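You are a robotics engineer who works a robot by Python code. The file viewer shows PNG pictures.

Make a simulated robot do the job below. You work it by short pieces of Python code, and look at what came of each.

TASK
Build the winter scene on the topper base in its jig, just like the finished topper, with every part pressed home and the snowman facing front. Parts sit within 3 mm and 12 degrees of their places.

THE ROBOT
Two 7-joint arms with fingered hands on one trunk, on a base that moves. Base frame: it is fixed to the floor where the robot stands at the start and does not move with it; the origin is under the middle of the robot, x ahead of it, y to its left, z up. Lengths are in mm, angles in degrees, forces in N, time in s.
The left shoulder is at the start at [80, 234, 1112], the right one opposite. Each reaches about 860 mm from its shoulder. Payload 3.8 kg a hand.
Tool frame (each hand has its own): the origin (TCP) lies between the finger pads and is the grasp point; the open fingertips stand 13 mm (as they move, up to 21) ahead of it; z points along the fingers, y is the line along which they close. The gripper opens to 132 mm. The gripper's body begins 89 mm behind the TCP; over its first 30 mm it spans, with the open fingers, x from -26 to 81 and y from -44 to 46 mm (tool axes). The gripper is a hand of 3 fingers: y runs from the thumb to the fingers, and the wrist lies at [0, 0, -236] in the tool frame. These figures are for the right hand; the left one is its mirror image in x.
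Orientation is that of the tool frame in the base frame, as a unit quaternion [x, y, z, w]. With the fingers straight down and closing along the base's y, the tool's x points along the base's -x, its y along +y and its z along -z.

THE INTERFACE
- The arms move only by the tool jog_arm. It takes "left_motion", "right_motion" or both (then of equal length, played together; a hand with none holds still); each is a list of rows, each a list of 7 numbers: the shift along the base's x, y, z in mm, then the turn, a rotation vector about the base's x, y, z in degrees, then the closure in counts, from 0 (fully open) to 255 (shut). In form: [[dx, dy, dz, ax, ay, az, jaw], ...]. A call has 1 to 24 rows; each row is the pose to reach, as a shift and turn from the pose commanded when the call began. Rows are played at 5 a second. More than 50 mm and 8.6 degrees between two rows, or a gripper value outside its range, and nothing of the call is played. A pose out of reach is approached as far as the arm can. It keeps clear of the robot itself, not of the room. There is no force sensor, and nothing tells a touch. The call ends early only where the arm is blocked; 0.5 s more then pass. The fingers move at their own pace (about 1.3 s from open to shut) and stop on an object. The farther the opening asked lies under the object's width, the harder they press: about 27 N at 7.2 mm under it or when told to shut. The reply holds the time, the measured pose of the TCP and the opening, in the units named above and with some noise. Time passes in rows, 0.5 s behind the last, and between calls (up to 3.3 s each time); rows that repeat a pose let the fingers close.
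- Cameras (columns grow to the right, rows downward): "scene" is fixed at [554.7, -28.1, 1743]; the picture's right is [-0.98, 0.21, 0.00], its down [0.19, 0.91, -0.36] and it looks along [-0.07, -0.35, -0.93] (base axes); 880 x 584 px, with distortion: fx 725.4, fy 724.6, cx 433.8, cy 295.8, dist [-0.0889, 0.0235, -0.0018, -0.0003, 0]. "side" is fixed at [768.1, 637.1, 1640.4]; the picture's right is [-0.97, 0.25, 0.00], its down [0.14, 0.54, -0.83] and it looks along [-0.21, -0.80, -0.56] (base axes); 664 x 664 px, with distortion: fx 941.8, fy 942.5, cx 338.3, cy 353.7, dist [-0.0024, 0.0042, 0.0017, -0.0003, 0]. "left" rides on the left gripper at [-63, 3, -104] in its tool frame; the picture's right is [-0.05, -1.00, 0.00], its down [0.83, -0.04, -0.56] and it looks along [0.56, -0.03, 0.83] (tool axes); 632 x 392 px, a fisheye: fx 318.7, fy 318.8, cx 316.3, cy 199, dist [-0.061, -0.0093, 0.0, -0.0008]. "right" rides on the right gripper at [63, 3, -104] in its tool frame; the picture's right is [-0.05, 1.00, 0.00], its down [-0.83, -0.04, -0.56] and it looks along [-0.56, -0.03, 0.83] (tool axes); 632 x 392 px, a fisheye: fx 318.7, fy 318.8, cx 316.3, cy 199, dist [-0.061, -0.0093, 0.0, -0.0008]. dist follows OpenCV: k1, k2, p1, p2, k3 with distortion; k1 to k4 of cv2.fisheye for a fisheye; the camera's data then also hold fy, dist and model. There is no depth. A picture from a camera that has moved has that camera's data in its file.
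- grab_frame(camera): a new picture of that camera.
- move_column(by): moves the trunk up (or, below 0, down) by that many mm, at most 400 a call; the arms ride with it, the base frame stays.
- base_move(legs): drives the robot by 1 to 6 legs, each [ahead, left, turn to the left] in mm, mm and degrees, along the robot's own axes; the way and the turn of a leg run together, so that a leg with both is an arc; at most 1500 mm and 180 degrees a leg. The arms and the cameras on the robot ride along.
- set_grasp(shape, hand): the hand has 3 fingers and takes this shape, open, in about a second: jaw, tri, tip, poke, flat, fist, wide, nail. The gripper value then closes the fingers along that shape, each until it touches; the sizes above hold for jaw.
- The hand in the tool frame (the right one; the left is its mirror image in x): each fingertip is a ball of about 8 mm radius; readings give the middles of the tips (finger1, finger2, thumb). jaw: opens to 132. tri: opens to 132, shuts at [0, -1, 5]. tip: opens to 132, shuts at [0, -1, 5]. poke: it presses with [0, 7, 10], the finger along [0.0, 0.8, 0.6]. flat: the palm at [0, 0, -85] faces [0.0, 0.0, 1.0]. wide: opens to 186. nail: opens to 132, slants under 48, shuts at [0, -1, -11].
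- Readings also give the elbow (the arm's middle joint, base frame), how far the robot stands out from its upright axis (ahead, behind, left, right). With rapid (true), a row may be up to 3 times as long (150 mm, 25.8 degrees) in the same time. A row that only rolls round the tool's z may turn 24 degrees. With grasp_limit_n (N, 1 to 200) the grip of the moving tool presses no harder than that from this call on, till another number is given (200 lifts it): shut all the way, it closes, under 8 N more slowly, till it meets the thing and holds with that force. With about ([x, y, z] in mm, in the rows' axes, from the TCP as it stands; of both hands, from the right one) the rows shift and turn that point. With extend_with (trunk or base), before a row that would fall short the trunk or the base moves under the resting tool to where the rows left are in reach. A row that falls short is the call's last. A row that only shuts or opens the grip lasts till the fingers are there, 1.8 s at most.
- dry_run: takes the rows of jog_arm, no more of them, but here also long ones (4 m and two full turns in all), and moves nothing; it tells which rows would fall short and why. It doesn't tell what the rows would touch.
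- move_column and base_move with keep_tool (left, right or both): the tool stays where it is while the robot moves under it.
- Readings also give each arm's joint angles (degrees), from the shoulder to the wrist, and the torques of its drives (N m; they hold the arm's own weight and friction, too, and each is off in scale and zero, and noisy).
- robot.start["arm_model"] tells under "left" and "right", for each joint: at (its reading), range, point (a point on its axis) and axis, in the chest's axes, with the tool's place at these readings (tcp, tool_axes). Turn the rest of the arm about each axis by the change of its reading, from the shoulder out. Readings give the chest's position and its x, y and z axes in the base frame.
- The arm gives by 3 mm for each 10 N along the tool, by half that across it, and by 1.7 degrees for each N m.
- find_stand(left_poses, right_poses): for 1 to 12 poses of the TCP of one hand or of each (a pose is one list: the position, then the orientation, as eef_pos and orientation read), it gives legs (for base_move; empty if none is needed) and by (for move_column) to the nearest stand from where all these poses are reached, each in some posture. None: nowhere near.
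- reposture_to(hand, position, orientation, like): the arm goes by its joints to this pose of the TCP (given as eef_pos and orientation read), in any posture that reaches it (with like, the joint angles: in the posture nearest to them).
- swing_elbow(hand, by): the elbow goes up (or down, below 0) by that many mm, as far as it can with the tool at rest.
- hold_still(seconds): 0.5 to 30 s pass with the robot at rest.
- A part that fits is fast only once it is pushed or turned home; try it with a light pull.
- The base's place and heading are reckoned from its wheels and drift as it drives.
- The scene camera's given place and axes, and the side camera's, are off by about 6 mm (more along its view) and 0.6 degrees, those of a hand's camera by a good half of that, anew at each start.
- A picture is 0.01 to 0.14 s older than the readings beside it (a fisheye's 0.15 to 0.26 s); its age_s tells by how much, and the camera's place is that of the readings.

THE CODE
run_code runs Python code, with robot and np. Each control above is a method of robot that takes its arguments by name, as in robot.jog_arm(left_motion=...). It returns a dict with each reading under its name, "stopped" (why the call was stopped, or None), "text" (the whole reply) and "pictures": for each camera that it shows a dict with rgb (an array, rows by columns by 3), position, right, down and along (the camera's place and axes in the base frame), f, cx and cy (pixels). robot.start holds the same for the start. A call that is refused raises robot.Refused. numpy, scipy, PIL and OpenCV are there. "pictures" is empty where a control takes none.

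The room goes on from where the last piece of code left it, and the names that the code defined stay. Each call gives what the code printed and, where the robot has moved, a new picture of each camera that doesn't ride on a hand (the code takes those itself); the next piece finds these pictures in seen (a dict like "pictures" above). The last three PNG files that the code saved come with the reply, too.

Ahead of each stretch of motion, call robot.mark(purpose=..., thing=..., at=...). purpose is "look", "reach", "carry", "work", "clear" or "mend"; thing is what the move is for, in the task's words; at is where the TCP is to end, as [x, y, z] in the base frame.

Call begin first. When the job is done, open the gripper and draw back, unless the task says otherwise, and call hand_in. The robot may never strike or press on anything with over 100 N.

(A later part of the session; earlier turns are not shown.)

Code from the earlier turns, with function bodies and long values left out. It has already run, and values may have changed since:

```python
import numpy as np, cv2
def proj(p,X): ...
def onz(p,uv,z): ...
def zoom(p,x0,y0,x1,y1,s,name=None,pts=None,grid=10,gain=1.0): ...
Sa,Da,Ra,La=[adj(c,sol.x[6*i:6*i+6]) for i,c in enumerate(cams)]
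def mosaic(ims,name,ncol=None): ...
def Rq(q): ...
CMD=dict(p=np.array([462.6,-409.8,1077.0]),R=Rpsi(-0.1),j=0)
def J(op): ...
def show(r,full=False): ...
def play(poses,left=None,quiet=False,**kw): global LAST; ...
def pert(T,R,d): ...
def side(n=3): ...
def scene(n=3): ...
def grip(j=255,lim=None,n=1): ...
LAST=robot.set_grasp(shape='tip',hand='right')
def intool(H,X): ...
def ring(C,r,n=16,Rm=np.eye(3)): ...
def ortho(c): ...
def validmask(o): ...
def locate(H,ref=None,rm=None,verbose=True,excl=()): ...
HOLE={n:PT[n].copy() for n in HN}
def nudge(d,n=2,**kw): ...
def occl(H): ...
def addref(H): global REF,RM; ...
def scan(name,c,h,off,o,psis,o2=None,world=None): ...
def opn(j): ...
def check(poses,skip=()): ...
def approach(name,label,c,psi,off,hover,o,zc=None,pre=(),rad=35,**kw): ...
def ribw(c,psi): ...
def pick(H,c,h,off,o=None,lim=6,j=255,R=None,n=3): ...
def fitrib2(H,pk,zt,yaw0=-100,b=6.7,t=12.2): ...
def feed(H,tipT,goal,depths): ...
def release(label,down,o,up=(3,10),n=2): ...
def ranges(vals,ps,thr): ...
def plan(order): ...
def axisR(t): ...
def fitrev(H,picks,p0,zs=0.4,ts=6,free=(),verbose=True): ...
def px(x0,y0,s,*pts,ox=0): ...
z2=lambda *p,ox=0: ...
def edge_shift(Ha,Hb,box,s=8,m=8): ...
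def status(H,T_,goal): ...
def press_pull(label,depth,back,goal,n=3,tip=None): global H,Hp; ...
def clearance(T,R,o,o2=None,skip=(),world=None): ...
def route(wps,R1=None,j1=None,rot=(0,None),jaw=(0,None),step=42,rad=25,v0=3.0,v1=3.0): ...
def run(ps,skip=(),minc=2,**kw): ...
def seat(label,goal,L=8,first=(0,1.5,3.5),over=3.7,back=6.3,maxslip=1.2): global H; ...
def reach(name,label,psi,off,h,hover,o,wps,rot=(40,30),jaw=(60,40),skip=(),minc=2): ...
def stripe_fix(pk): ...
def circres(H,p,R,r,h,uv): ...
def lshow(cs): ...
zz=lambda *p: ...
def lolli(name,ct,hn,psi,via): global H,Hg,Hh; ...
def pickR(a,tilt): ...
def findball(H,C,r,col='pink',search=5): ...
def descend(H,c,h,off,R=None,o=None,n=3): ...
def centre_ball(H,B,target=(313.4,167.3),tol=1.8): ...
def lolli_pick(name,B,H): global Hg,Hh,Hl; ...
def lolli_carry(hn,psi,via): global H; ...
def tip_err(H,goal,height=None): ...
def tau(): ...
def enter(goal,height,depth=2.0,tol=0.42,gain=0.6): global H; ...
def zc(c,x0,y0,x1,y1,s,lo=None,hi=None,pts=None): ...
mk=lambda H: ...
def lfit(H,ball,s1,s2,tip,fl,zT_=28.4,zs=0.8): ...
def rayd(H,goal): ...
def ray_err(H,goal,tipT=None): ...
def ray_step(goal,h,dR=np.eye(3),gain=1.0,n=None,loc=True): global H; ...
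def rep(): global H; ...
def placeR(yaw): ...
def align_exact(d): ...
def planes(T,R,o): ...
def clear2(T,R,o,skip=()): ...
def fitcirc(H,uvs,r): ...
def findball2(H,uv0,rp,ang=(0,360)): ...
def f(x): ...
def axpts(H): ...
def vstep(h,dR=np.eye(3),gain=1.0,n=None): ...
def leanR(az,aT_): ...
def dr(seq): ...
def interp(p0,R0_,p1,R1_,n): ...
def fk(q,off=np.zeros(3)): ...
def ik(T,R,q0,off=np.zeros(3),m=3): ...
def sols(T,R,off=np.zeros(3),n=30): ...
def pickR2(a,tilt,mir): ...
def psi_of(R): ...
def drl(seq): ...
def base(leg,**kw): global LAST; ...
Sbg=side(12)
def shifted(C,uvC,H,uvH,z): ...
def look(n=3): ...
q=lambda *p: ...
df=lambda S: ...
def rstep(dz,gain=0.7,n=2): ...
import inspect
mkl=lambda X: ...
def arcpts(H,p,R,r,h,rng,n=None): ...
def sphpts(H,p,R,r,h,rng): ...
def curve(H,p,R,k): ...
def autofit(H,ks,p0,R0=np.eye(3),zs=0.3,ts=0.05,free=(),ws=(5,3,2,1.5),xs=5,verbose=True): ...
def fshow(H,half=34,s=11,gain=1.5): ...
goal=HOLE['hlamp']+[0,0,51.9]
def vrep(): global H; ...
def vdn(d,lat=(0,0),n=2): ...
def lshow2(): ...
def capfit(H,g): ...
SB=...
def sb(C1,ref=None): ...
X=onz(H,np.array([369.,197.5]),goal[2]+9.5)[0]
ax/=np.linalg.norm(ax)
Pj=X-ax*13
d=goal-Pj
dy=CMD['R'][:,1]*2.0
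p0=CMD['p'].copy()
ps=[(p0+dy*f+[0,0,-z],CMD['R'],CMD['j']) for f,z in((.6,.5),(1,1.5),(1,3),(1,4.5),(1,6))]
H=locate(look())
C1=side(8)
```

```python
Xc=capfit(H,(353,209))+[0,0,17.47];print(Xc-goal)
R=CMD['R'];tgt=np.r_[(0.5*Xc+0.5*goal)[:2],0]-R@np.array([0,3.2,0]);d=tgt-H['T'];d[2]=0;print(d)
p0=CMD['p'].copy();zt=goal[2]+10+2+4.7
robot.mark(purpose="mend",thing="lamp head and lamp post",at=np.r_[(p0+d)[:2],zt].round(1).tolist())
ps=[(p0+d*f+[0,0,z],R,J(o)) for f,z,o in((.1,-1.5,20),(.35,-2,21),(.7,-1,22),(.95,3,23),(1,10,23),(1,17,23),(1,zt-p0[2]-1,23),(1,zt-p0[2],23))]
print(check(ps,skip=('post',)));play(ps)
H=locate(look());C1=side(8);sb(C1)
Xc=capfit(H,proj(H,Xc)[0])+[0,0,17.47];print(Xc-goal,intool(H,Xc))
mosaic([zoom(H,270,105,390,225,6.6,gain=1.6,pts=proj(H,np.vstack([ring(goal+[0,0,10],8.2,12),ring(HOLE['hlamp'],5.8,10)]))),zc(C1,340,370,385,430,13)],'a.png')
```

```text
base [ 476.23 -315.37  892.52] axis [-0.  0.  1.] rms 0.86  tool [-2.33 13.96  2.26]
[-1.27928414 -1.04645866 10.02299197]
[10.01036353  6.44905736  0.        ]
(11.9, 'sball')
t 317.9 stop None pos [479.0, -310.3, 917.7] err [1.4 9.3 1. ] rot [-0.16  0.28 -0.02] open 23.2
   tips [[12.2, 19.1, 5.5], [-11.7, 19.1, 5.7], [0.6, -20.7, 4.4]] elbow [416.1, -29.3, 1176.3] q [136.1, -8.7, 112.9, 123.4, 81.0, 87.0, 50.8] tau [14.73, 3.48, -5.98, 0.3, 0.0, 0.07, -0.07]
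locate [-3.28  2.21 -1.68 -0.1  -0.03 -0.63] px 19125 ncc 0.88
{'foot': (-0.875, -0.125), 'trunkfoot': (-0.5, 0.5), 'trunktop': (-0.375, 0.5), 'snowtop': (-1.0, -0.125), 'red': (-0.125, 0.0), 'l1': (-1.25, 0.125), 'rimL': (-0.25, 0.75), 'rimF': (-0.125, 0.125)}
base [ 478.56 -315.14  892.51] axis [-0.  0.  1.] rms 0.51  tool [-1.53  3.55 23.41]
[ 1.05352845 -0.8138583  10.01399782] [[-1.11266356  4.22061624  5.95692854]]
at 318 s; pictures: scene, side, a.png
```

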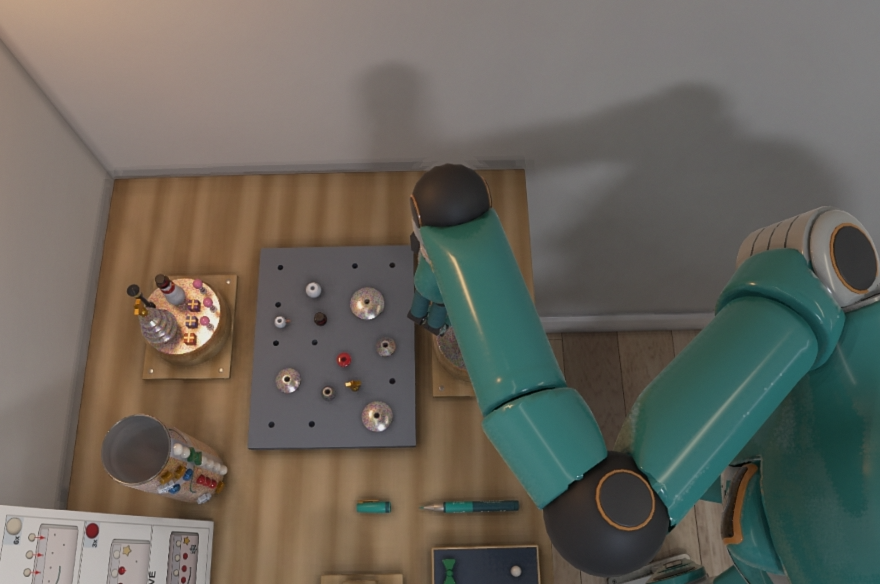

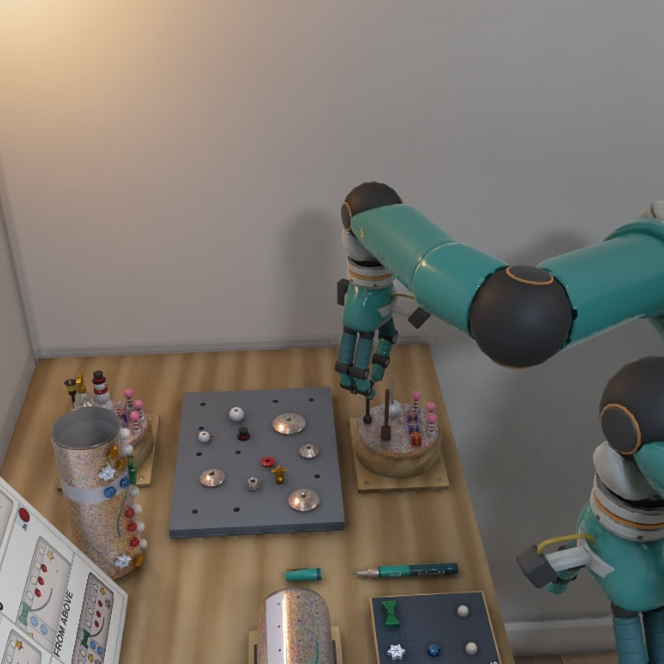

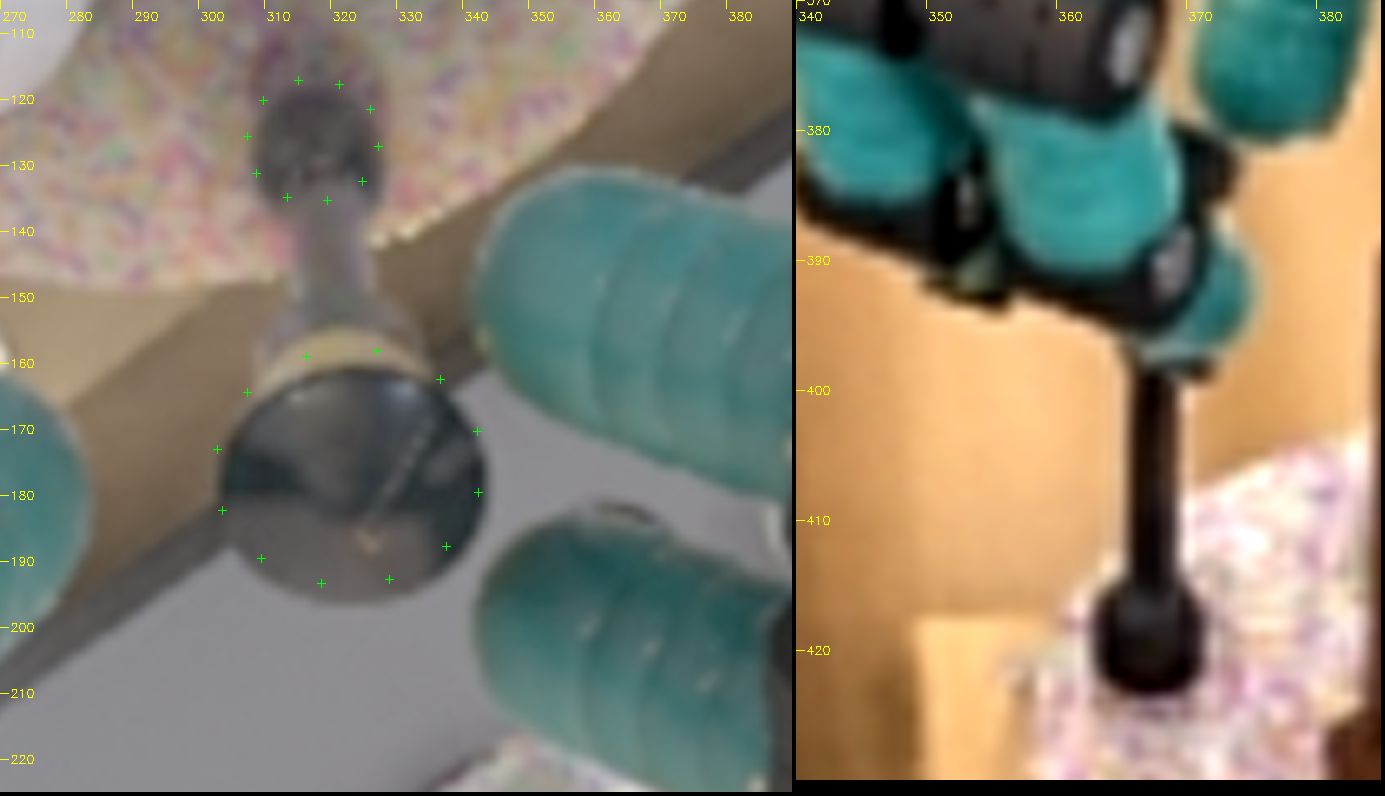

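```python
d=CMD['R']@np.array([-0.8,0.7,0]);d[2]=0.6
play([(CMD['p']+d,CMD['R'],J(16)),(CMD['p']+d,CMD['R'],255)],grasp_limit_n=6)
grip(255,quiet=True) if False else None
H=locate(look());Xc=capfit(H,proj(H,Xc)[0])+[0,0,17.47];print(Xc-goal,intool(H,Xc));Hhov=H;BOX=[(303,160,344,198)]
mosaic([zoom(H,270,105,390,225,6.6,gain=1.6,pts=proj(H,np.vstack([ring(goal+[0,0,10],8.2,12),ring(HOLE['hlamp'],5.8,10)])))],'a.png')
```

```text
t 319.1 stop None pos [479.4, -310.7, 916.6] err [ 0.7  9.  -0.7] rot [-0.16  0.28 -0.02] open 7.6
   tips [[12.3, 13.9, 4.8], [-12.3, 12.1, 5.4], [-0.6, -12.8, 4.0]] elbow [416.1, -29.3, 1176.3] q [136.0, -8.6, 112.9, 123.2, 81.0, 87.0, 50.9] tau [13.94, 2.74, -5.49, 0.34, 0.08, -0.01, -0.02]
locate [-2.21  2.43 -0.22 -0.07  0.06 -0.64] px 18721 ncc 0.88
base [ 478.94 -316.71  892.5 ] axis [-0. -0.  1.] rms 0.64  tool [-1.64  1.83 24.18]
[ 1.43262747 -2.39145739 10.00015024] [[-1.18972108  2.48672156  6.72654393]]
at 319 s; pictures: scene, side, a.png
```

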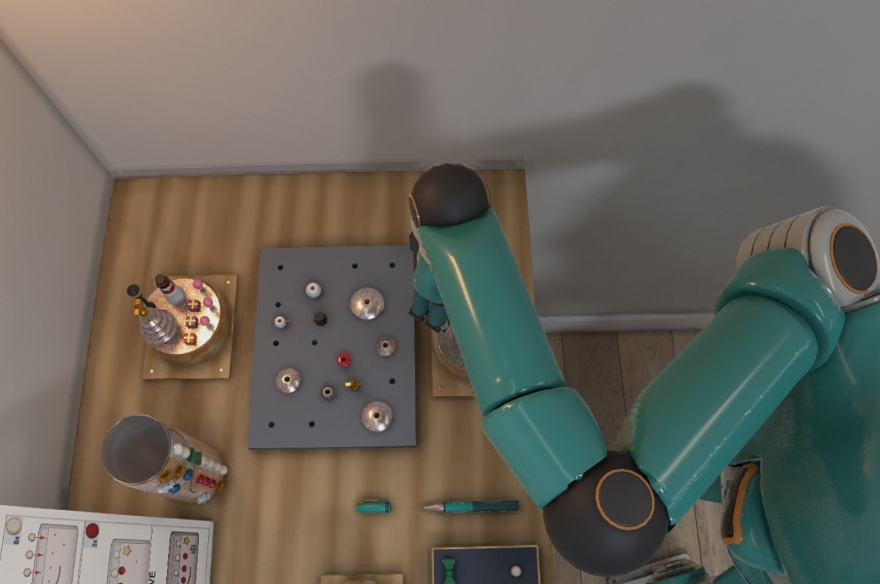

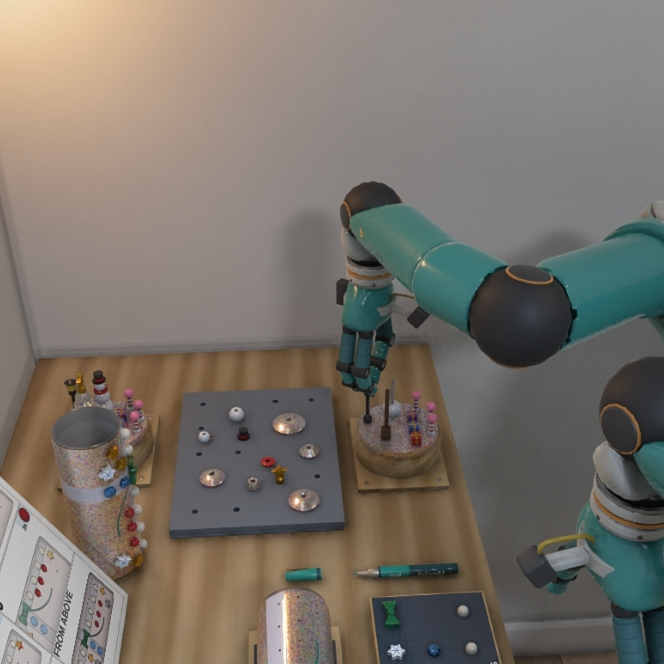

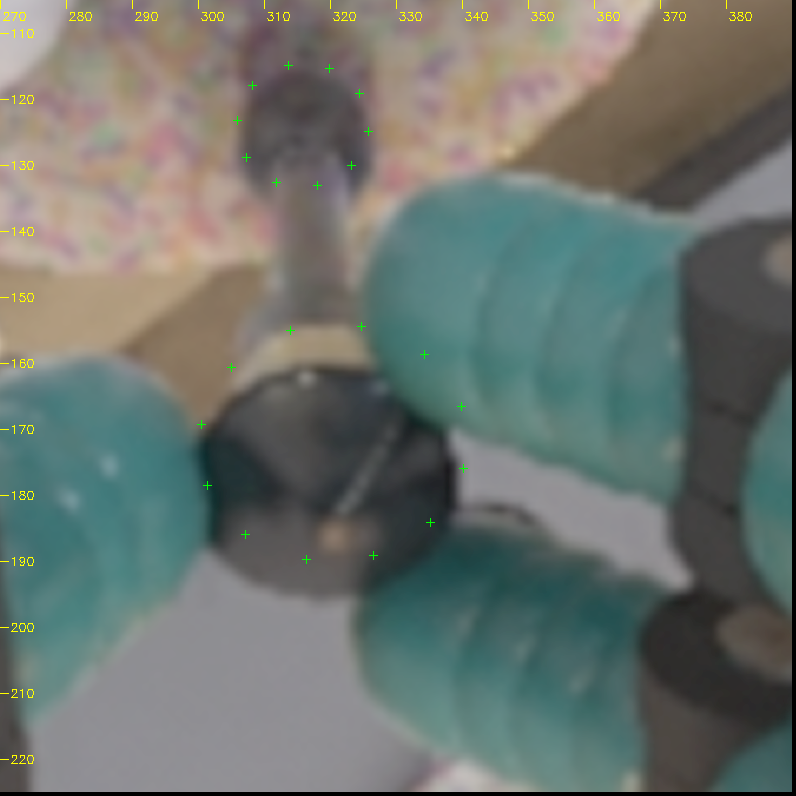

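```python
robot.mark(purpose="work",thing="lamp head and lamp post",at=(CMD['p']-[0,0,3]).round(1).tolist())
Hhov=H;BOX=[(301,161,338,196)];botT=intool(H,Xc-[0,0,17.47])[0]
nudge([-0.2,0.8,-3.5],3,grasp_limit_n=8,quiet=True);vrep();show(LAST);sb(side(8))
def lshow3(): mosaic([zoom(h,270,105,390,225,6.6,gain=1.6,pts=proj(h,np.vstack([ring(goal+[0,0,10],8.2,12),ring(HOLE['hlamp'],5.8,10)]))) for h in(Hhov,H)],'a.png')
lshow3()
```

```text
err [ 0.62 -1.13 -9.68] slip [(3.875, 2.875)] tau [13.21 -5.54] lag [-3.   2.2  0.6] rawz lag 0.5
t 320.3 stop None pos [479.1, -308.7, 914.0] err [ 0.6 10.2  0.2] rot [-0.16  0.28 -0.02] open 6.9
   tips [[12.0, 11.9, 5.0], [-11.9, 10.7, 6.2], [0.4, -10.4, 3.9]] elbow [417.4, -27.1, 1176.7] q [135.8, -8.9, 113.1, 123.5, 81.5, 86.9, 50.8] tau [13.21, 2.23, -5.54, 0.52, 0.08, -0.05, -0.13]
{'foot': (-1.0, 0.0), 'trunkfoot': (-0.5, 0.375), 'trunktop': (-0.5, 0.375), 'snowtop': (-1.625, 0.125), 'red': (-0.125, 0.0), 'l1': (-1.375, 0.25), 'rimL': (-0.375, 0.75), 'rimF': (-0.125, 0.125)}
at 320 s; pictures: scene, side, a.png
```

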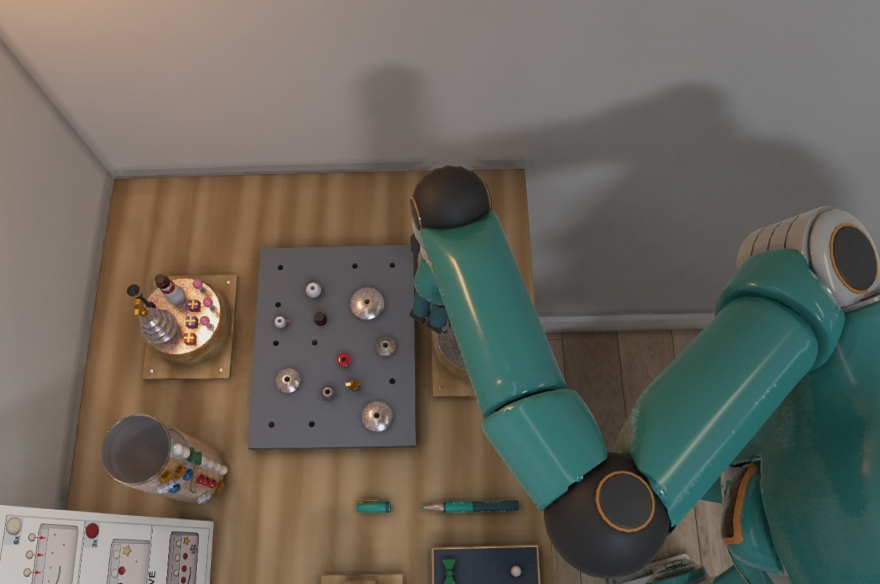

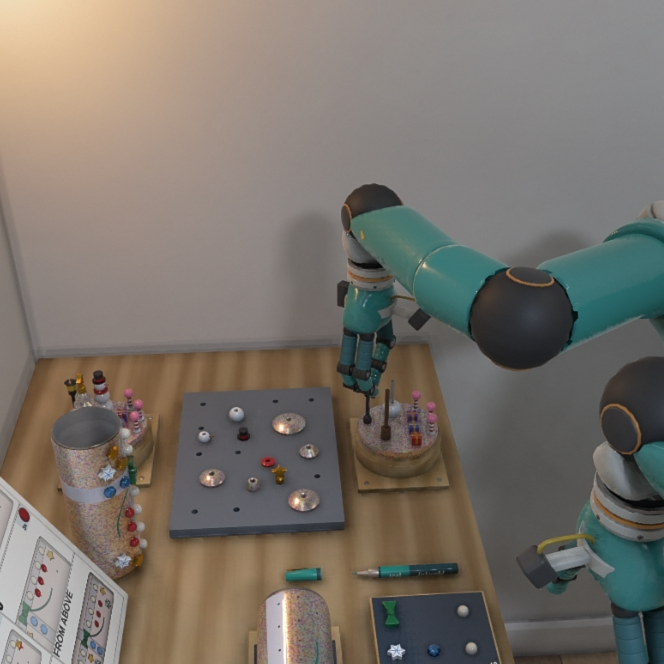

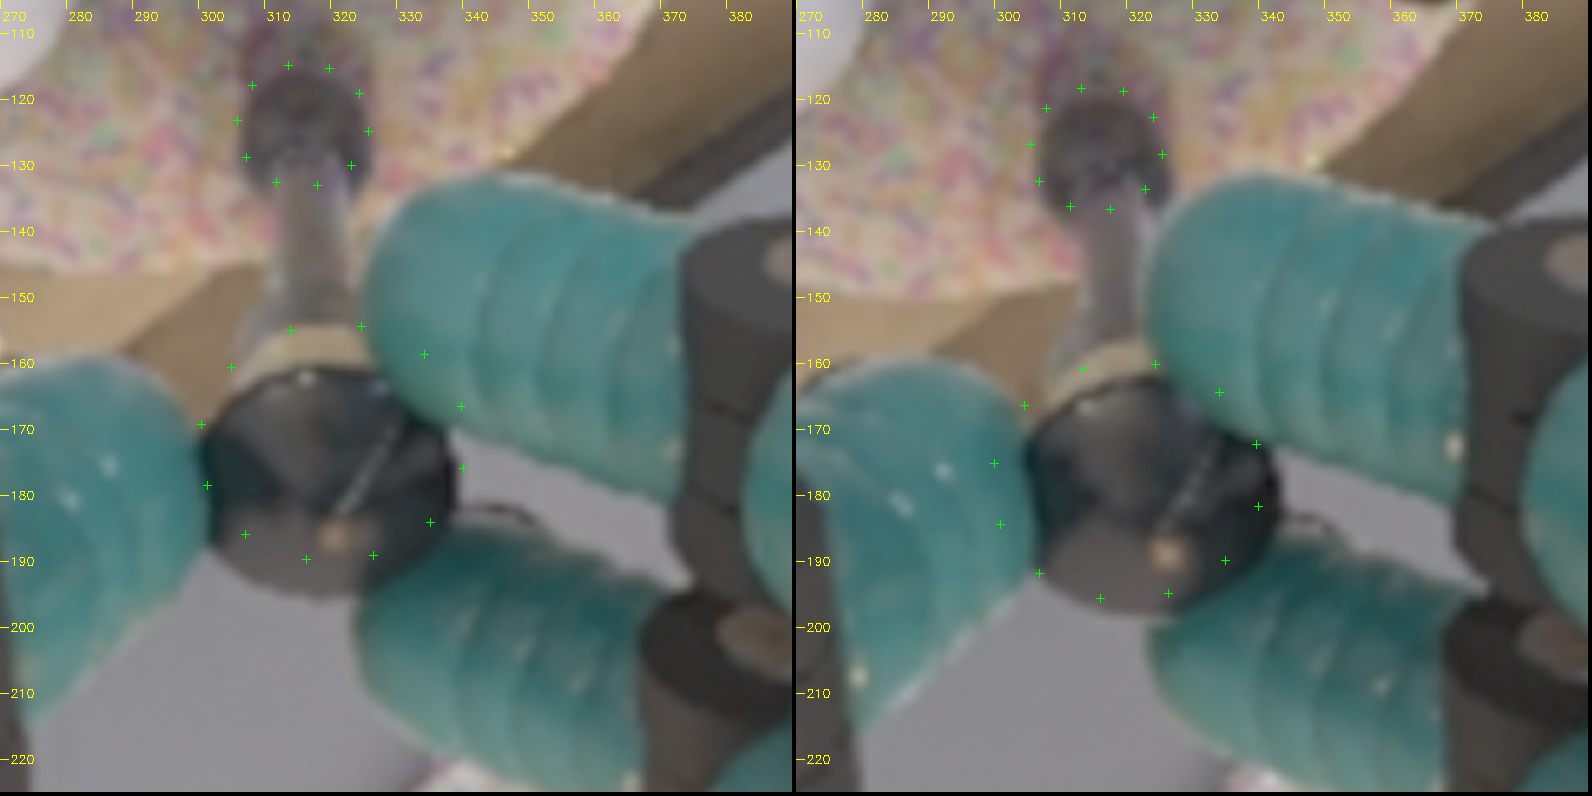

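```python
robot.mark(purpose="work",thing="lamp head and lamp post",at=[*CMD['p'][:2].round(1),918.0])
p0=CMD['p'].copy();R=CMD['R'];z=927.5-p0[2]
play([(p0,R,J(17)),(p0+[0,0,5],R,J(17)),(p0+[0,0,z-1.5],R,J(15)),(p0+[0,0,z],R,J(6)),(p0+[0,0,z],R,255)],grasp_limit_n=12)
H=locate(look());sb(side(8));print(intool(H,goal+[0,0,11]))
lshow3()
```

```text
t 322.7 stop None pos [480.3, -308.7, 927.1] err [ 1.8 10.2 -0.4] rot [-0.16  0.28 -0.02] open 0.0
   tips [[12.7, 6.7, 5.3], [-12.3, 5.8, 4.8], [0.0, -6.4, 3.1]] elbow [415.0, -29.4, 1180.0] q [136.9, -8.6, 111.8, 122.9, 79.6, 87.9, 51.3] tau [13.58, 3.19, -5.88, 0.32, 0.08, -0.04, -0.09]
locate [-2.89  1.76 -0.04 -0.05  0.07 -0.62] px 20357 ncc 0.88
{'foot': (-0.75, -0.375), 'trunkfoot': (-0.5, 0.375), 'trunktop': (-0.375, 0.375), 'snowtop': (-1.125, 0.0), 'red': (-0.125, 0.0), 'l1': (-1.25, 0.125), 'rimL': (-0.375, 0.75), 'rimF': (-0.125, 0.125)}
[[ 0.42303172  2.0017107  16.53825184]]
at 323 s; pictures: scene, side, a.png
```

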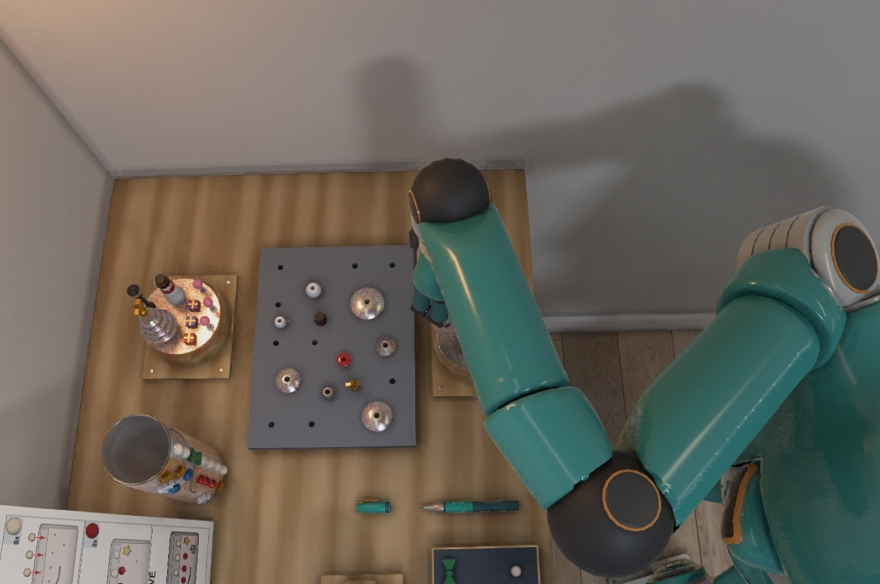

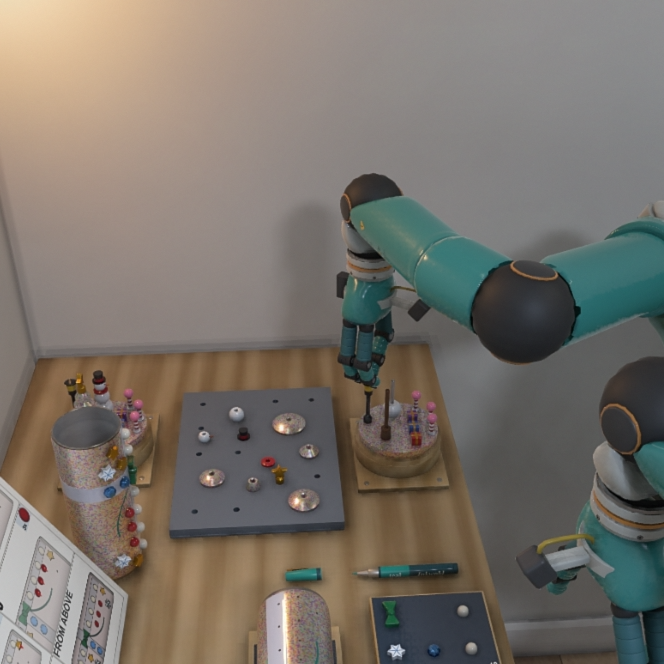

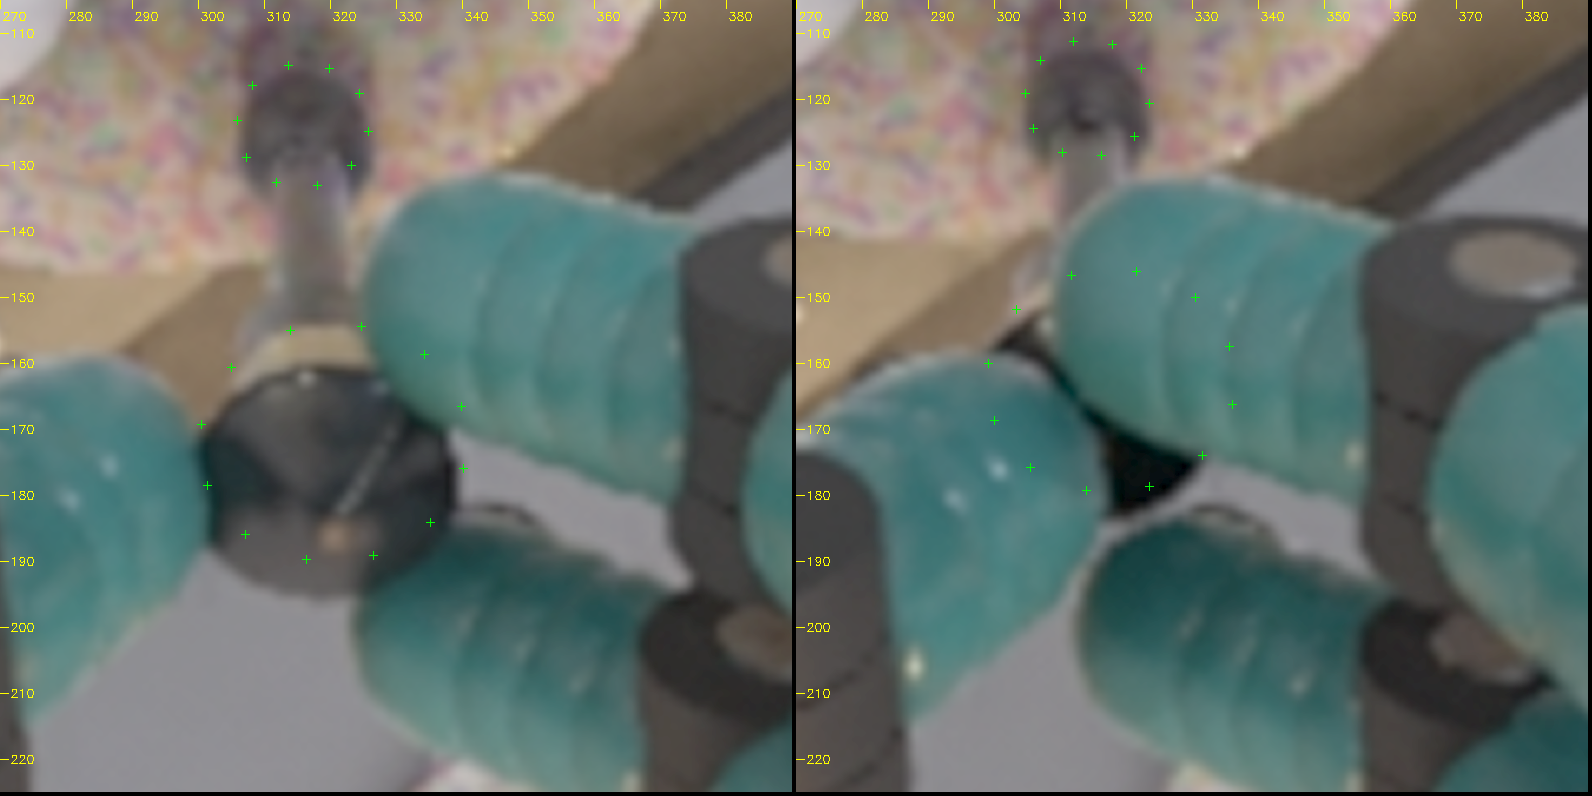

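```python
d=CMD['R']@np.array([0.2,-3.0,0]);d[2]=0;p0=CMD['p'].copy();R=CMD['R']
play([(p0+d*f+[0,0,-z],R,255) for f,z in((.6,.5),(1,2),(1,4.5),(1,7),(1,9.5))])
H=locate(look());sb(side(8));print(intool(H,goal+[0,0,10]),tau(),H['Tr'][2]-CMD['p'][2])
lshow3()
```

```text
t 324.1 stop None pos [477.1, -311.2, 925.8] err [0.9 9.7 7.8] rot [-0.25  0.07 -0.07] open 0.0
   tips [[12.7, 6.7, 5.3], [-12.2, 6.8, 4.7], [0.2, -5.1, 2.9]] elbow [417.0, -28.3, 1184.4] q [137.0, -8.1, 112.7, 123.4, 80.0, 86.7, 50.6] tau [7.36, 1.75, -0.55, 0.82, 0.26, 0.0, -0.08]
locate [-2.52  1.31 -0.5  -0.14 -0.02 -0.67] px 20263 ncc 0.88
{'foot': (-0.875, 0.5), 'trunkfoot': (-0.5, 0.375), 'trunktop': (-0.625, 0.375), 'snowtop': (-1.125, 0.125), 'red': (-0.125, -0.125), 'l1': (-1.5, 0.125), 'rimL': (-0.375, 0.75), 'rimF': (-0.125, 0.125)}
[[ 0.36348663  5.63867572 15.64626724]] [ 7.36 -0.55] 7.876161309600434
at 324 s; pictures: scene, side, a.png
```

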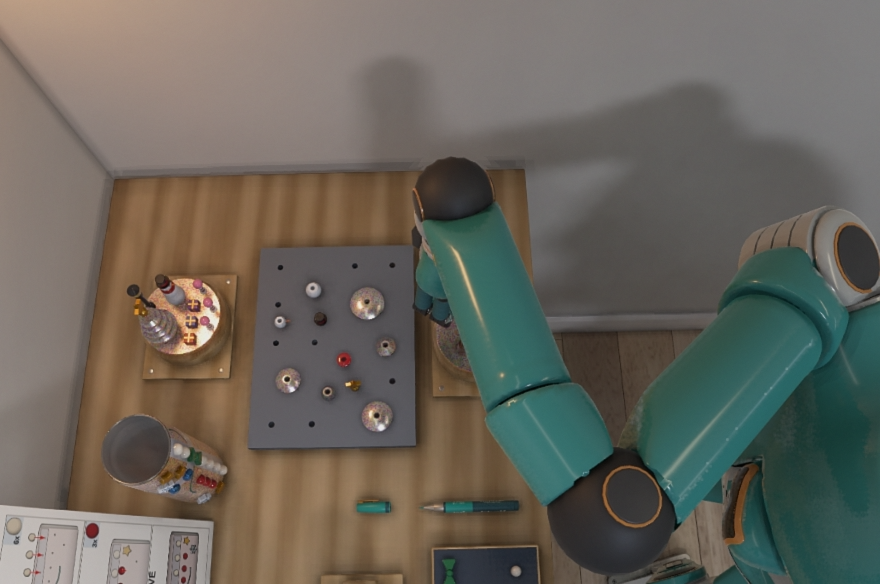

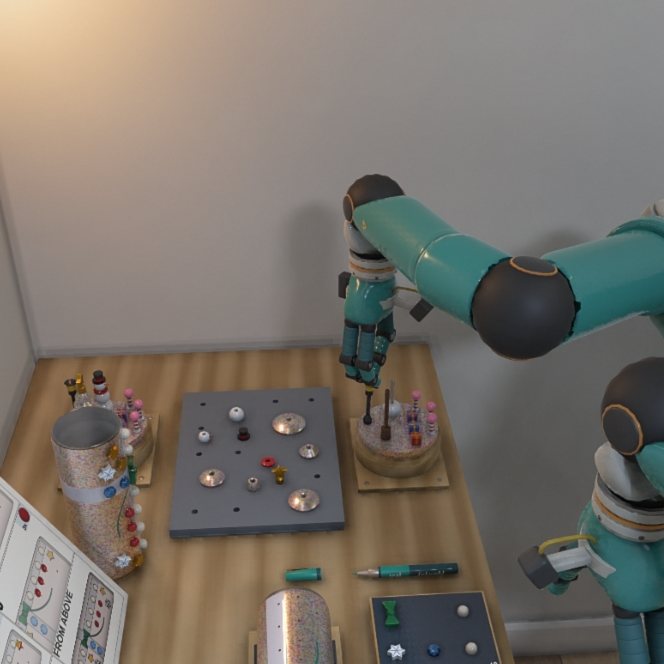

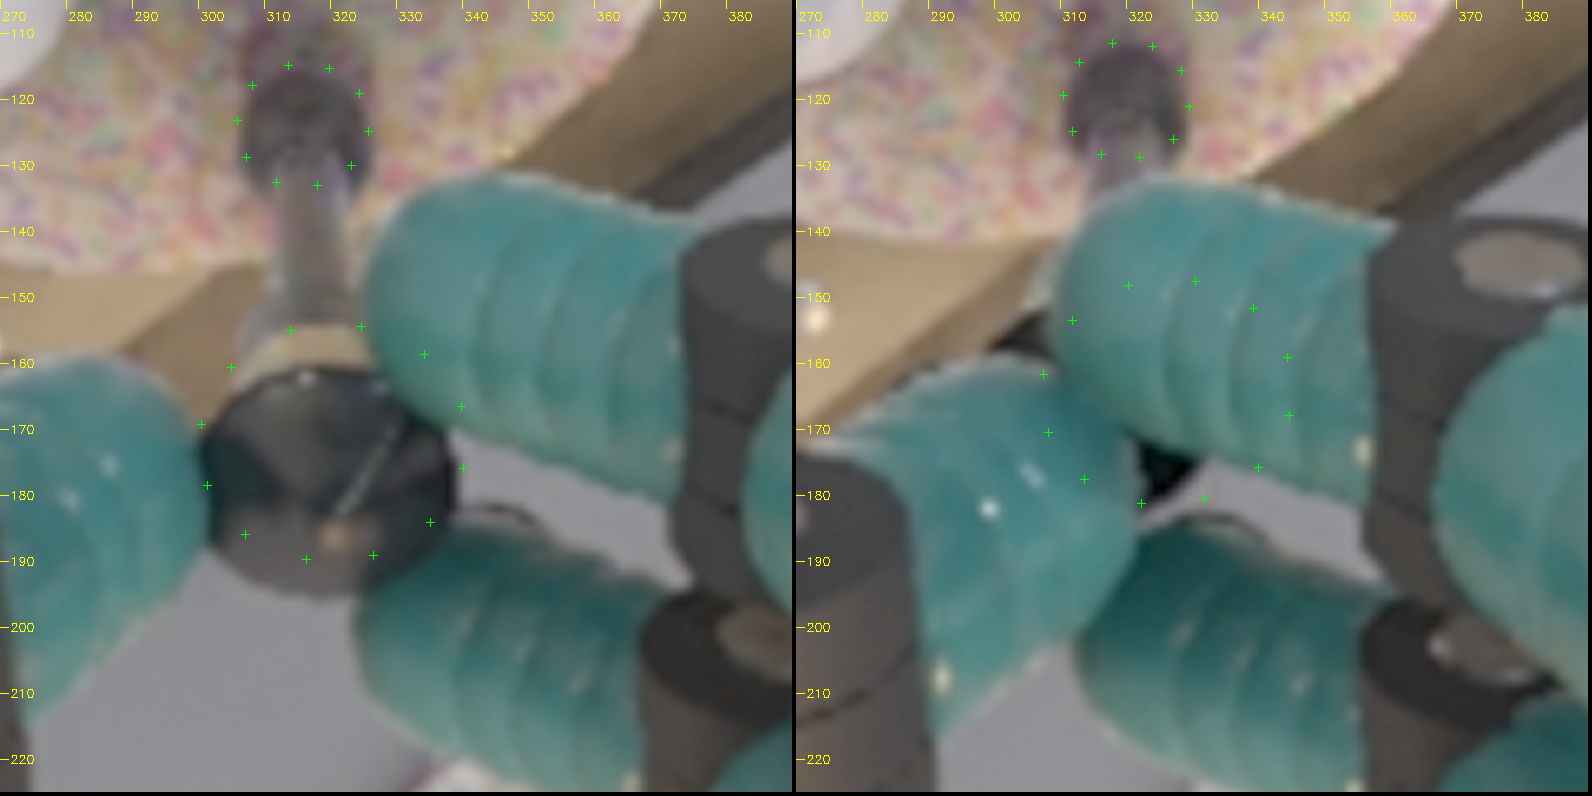

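```python
d=CMD['R']@np.array([0,3.8,0]);d[2]=1.5
nudge(d,3)
H=locate(look());C1=side(8);sb(C1);print(intool(H,goal+[0,0,10]),tau(),H['Tr'][2]-CMD['p'][2])
mosaic([zoom(H,270,105,390,225,6.6,gain=1.6,pts=proj(H,np.vstack([ring(goal+[0,0,10],8.2,12),ring(HOLE['hlamp'],5.8,10)]))),zc(C1,340,370,385,430,13)],'a.png')
```

```text
t 325.0 stop None pos [479.1, -310.1, 925.5] err [0.2 8.1 6. ] rot [-0.52  0.3   0.08] open 0.0
   tips [[11.6, 7.3, 5.8], [-11.6, 8.2, 4.9], [-0.4, -3.1, 0.4]] elbow [415.4, -30.3, 1181.6] q [136.9, -8.5, 112.8, 122.9, 79.9, 86.8, 51.4] tau [10.91, 1.64, -1.78, 0.22, 0.7, 0.28, -0.01]
locate [-3.16  1.01 -1.36 -0.09 -0.04 -0.72] px 19850 ncc 0.88
{'foot': (-1.0, 0.75), 'trunkfoot': (-0.5, 0.375), 'trunktop': (-0.625, 0.375), 'snowtop': (-1.25, 0.0), 'red': (-0.125, -0.125), 'l1': (-1.5, 0.125), 'rimL': (-0.625, 0.25), 'rimF': (-0.125, 0.125)}
[[ 0.91041957  3.99648483 14.39748007]] [10.91 -1.78] 6.042961539830458
at 325 s; pictures: scene, side, a.png
```

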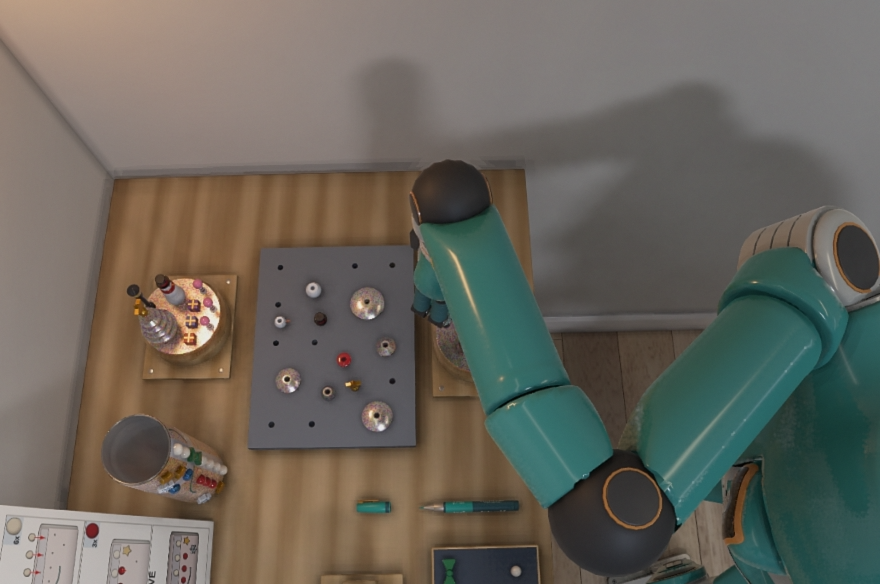

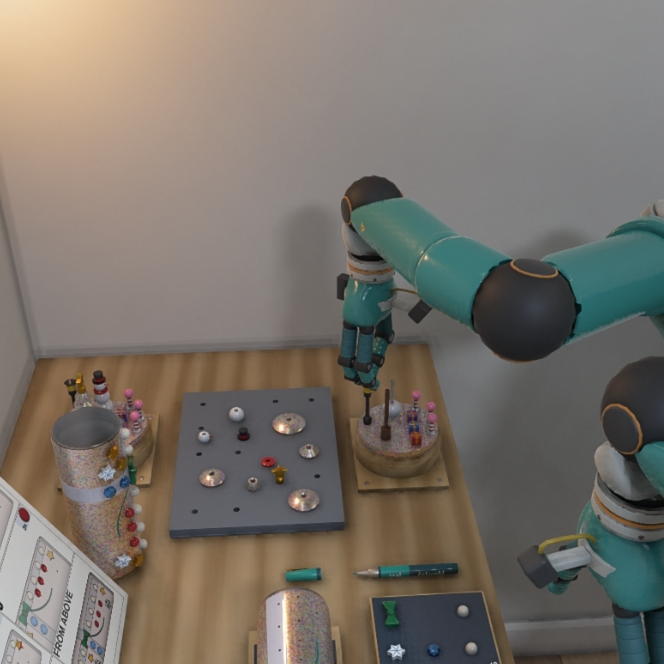

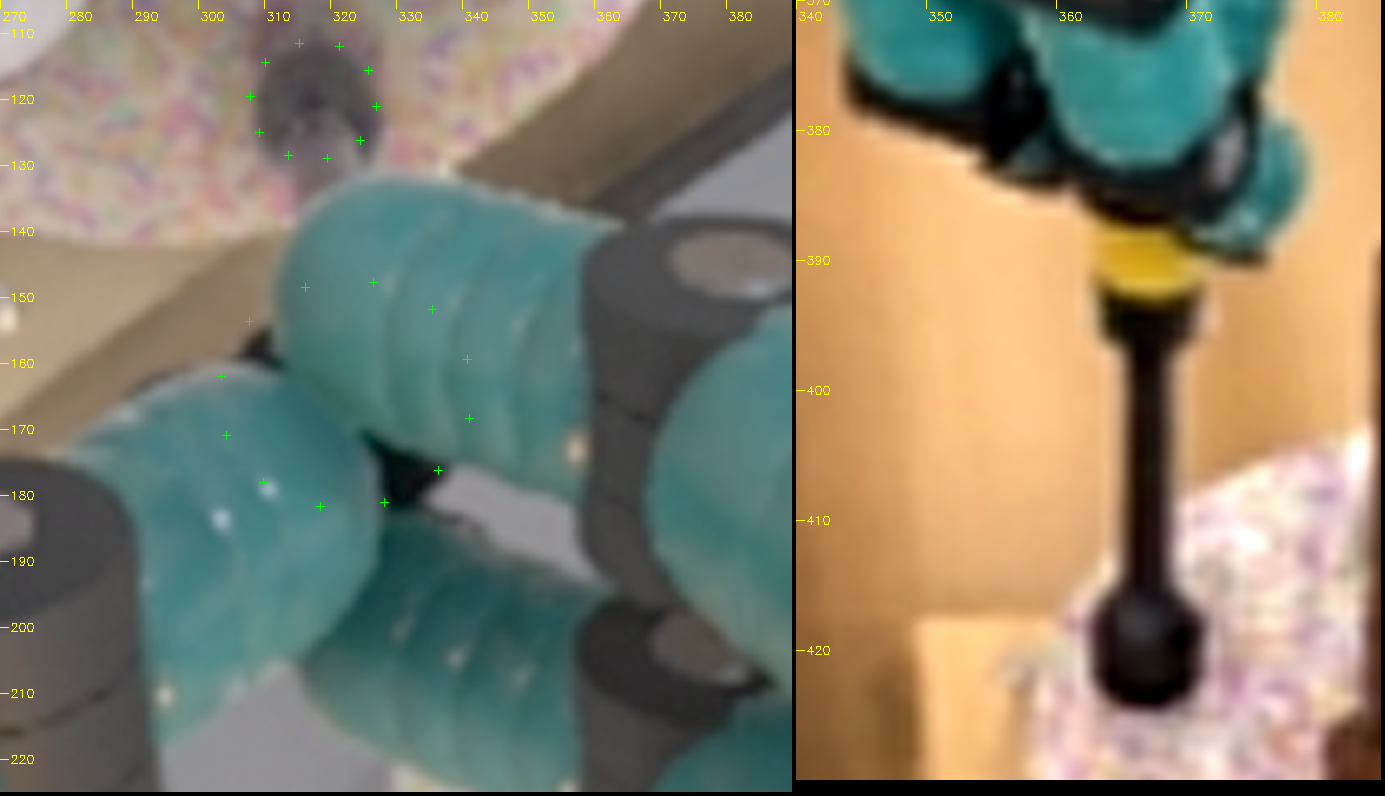

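```python
Cpress=C1;p0=CMD['p'].copy();R=CMD['R']
robot.mark(purpose="clear",thing="lamp head and lamp post",at=(p0+[0,0,12]).round(1).tolist())
play([(p0+[0,0,3.5],R,255),(p0+[0,0,7.5],R,255),(p0+[0,0,11],R,J(6)),(p0+[0,0,12],R,J(22))])
H=locate(look());C1=side(8);sb(C1);print(edge_shift(Cpress,C1,(362,388,373,399),m=3),edge_shift(Cpress,C1,SB['foot'],m=3))
ks=[['c',8.21,17.47,[(-180,180)]],['c',5.5,6.07,[(-50,40)],(-1,-1,0)]]
p3,R3,_=autofit(H,ks,goal-[0,0,7.4],zs=1,ts=1,ws=(3,2,1.5));print(p3-goal)
mosaic([zoom(H,270,90,390,210,6.6,gain=1.6,pts=proj(H,np.vstack([ring(goal+[0,0,10],8.2,12),ring(HOLE['hlamp'],5.8,10)]))),zc(C1,340,370,385,430,13)],'a.png')
```

```text
t 326.3 stop None pos [479.1, -308.4, 932.2] err [0.2 9.8 0.7] rot [-0.22  0.43 -0.02] open 23.3
   tips [[12.2, 18.3, 5.2], [-12.8, 19.0, 5.3], [0.4, -21.0, 3.5]] elbow [415.5, -27.8, 1187.2] q [137.6, -8.4, 112.1, 122.8, 79.0, 87.6, 51.6] tau [14.19, 3.15, -5.51, 0.16, 0.13, 0.03, -0.1]
locate [ 1.78  0.89 -0.04  0.01 -0.   -0.81] px 1132 ncc 0.69
{'foot': (-1.5, 2.25), 'trunkfoot': (1.75, 1.25), 'trunktop': (1.875, 1.375), 'snowtop': (-3.625, 0.875), 'red': (3.125, -1.5), 'l1': (-4.0, -1.0), 'rimL': (0.0, 1.0), 'rimF': (0.25, 0.125)}
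(0.0, 1.5, 0.83) (-0.375, 1.625, 0.84)
base [ 478.03 -313.65  893.17] axis [ 0.019 -0.012  1.   ] rms 0.94  tool [ 3.2  -0.5  39.03]
[ 0.52685593  0.66977202 -6.80026675]
at 327 s; pictures: scene, side, a.png
```

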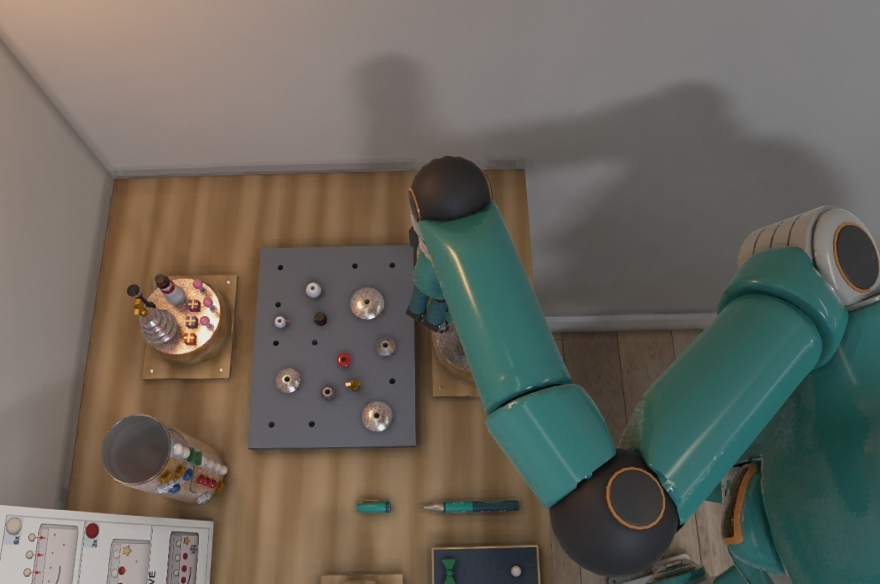

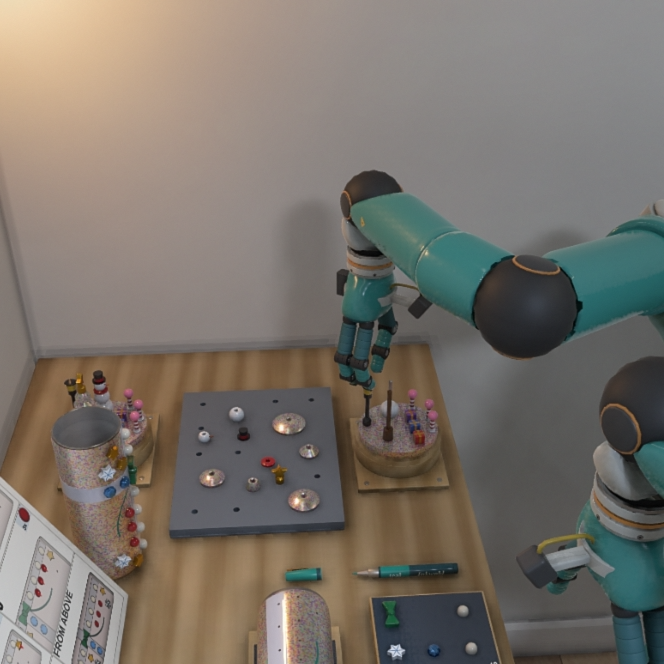

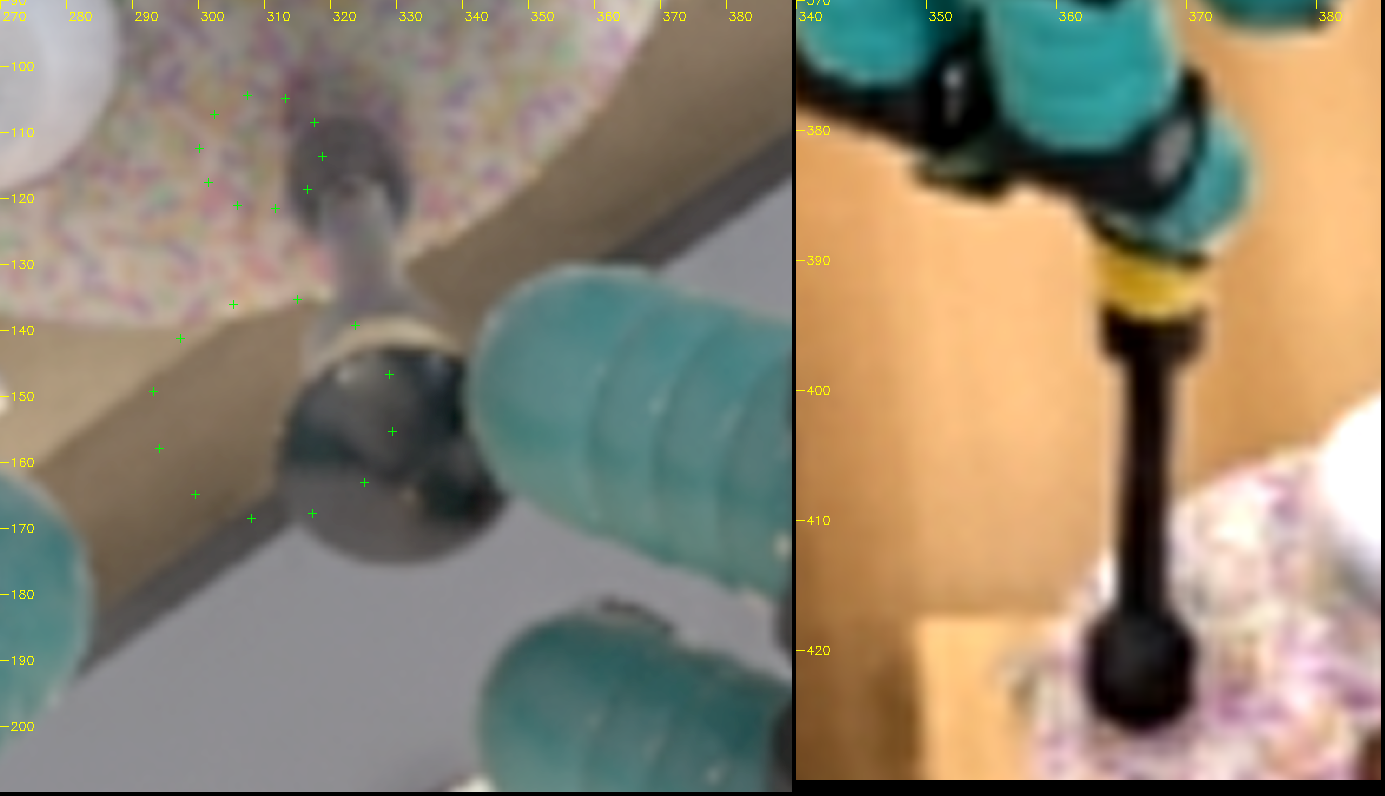

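```python
S1=scene(6)
mosaic([zoom(Sbg,345,365,455,495,6,gain=1.3),zoom(C1,345,365,455,495,6,gain=1.3),zoom(H,150,0,450,200,2.6),zoom(Sa,420,280,530,400,5)],'a.png',2)
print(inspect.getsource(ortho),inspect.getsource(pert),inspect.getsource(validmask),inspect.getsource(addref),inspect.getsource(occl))
```

```text
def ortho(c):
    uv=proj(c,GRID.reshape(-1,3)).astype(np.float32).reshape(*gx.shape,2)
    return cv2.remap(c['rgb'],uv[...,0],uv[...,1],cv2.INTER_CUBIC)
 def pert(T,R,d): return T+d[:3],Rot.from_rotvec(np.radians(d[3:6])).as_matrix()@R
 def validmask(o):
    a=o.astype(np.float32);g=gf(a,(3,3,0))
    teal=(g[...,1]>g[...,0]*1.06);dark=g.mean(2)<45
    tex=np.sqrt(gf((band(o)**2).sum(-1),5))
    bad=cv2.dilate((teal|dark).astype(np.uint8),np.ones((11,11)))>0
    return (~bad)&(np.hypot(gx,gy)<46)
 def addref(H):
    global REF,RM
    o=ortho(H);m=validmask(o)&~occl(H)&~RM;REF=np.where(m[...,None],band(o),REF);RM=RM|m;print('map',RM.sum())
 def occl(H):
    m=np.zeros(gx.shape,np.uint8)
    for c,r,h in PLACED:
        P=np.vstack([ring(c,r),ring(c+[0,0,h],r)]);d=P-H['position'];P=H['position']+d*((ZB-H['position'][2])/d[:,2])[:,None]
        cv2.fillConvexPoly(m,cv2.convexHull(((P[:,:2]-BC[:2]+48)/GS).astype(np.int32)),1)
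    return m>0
at 327 s; pictures: a.png
```

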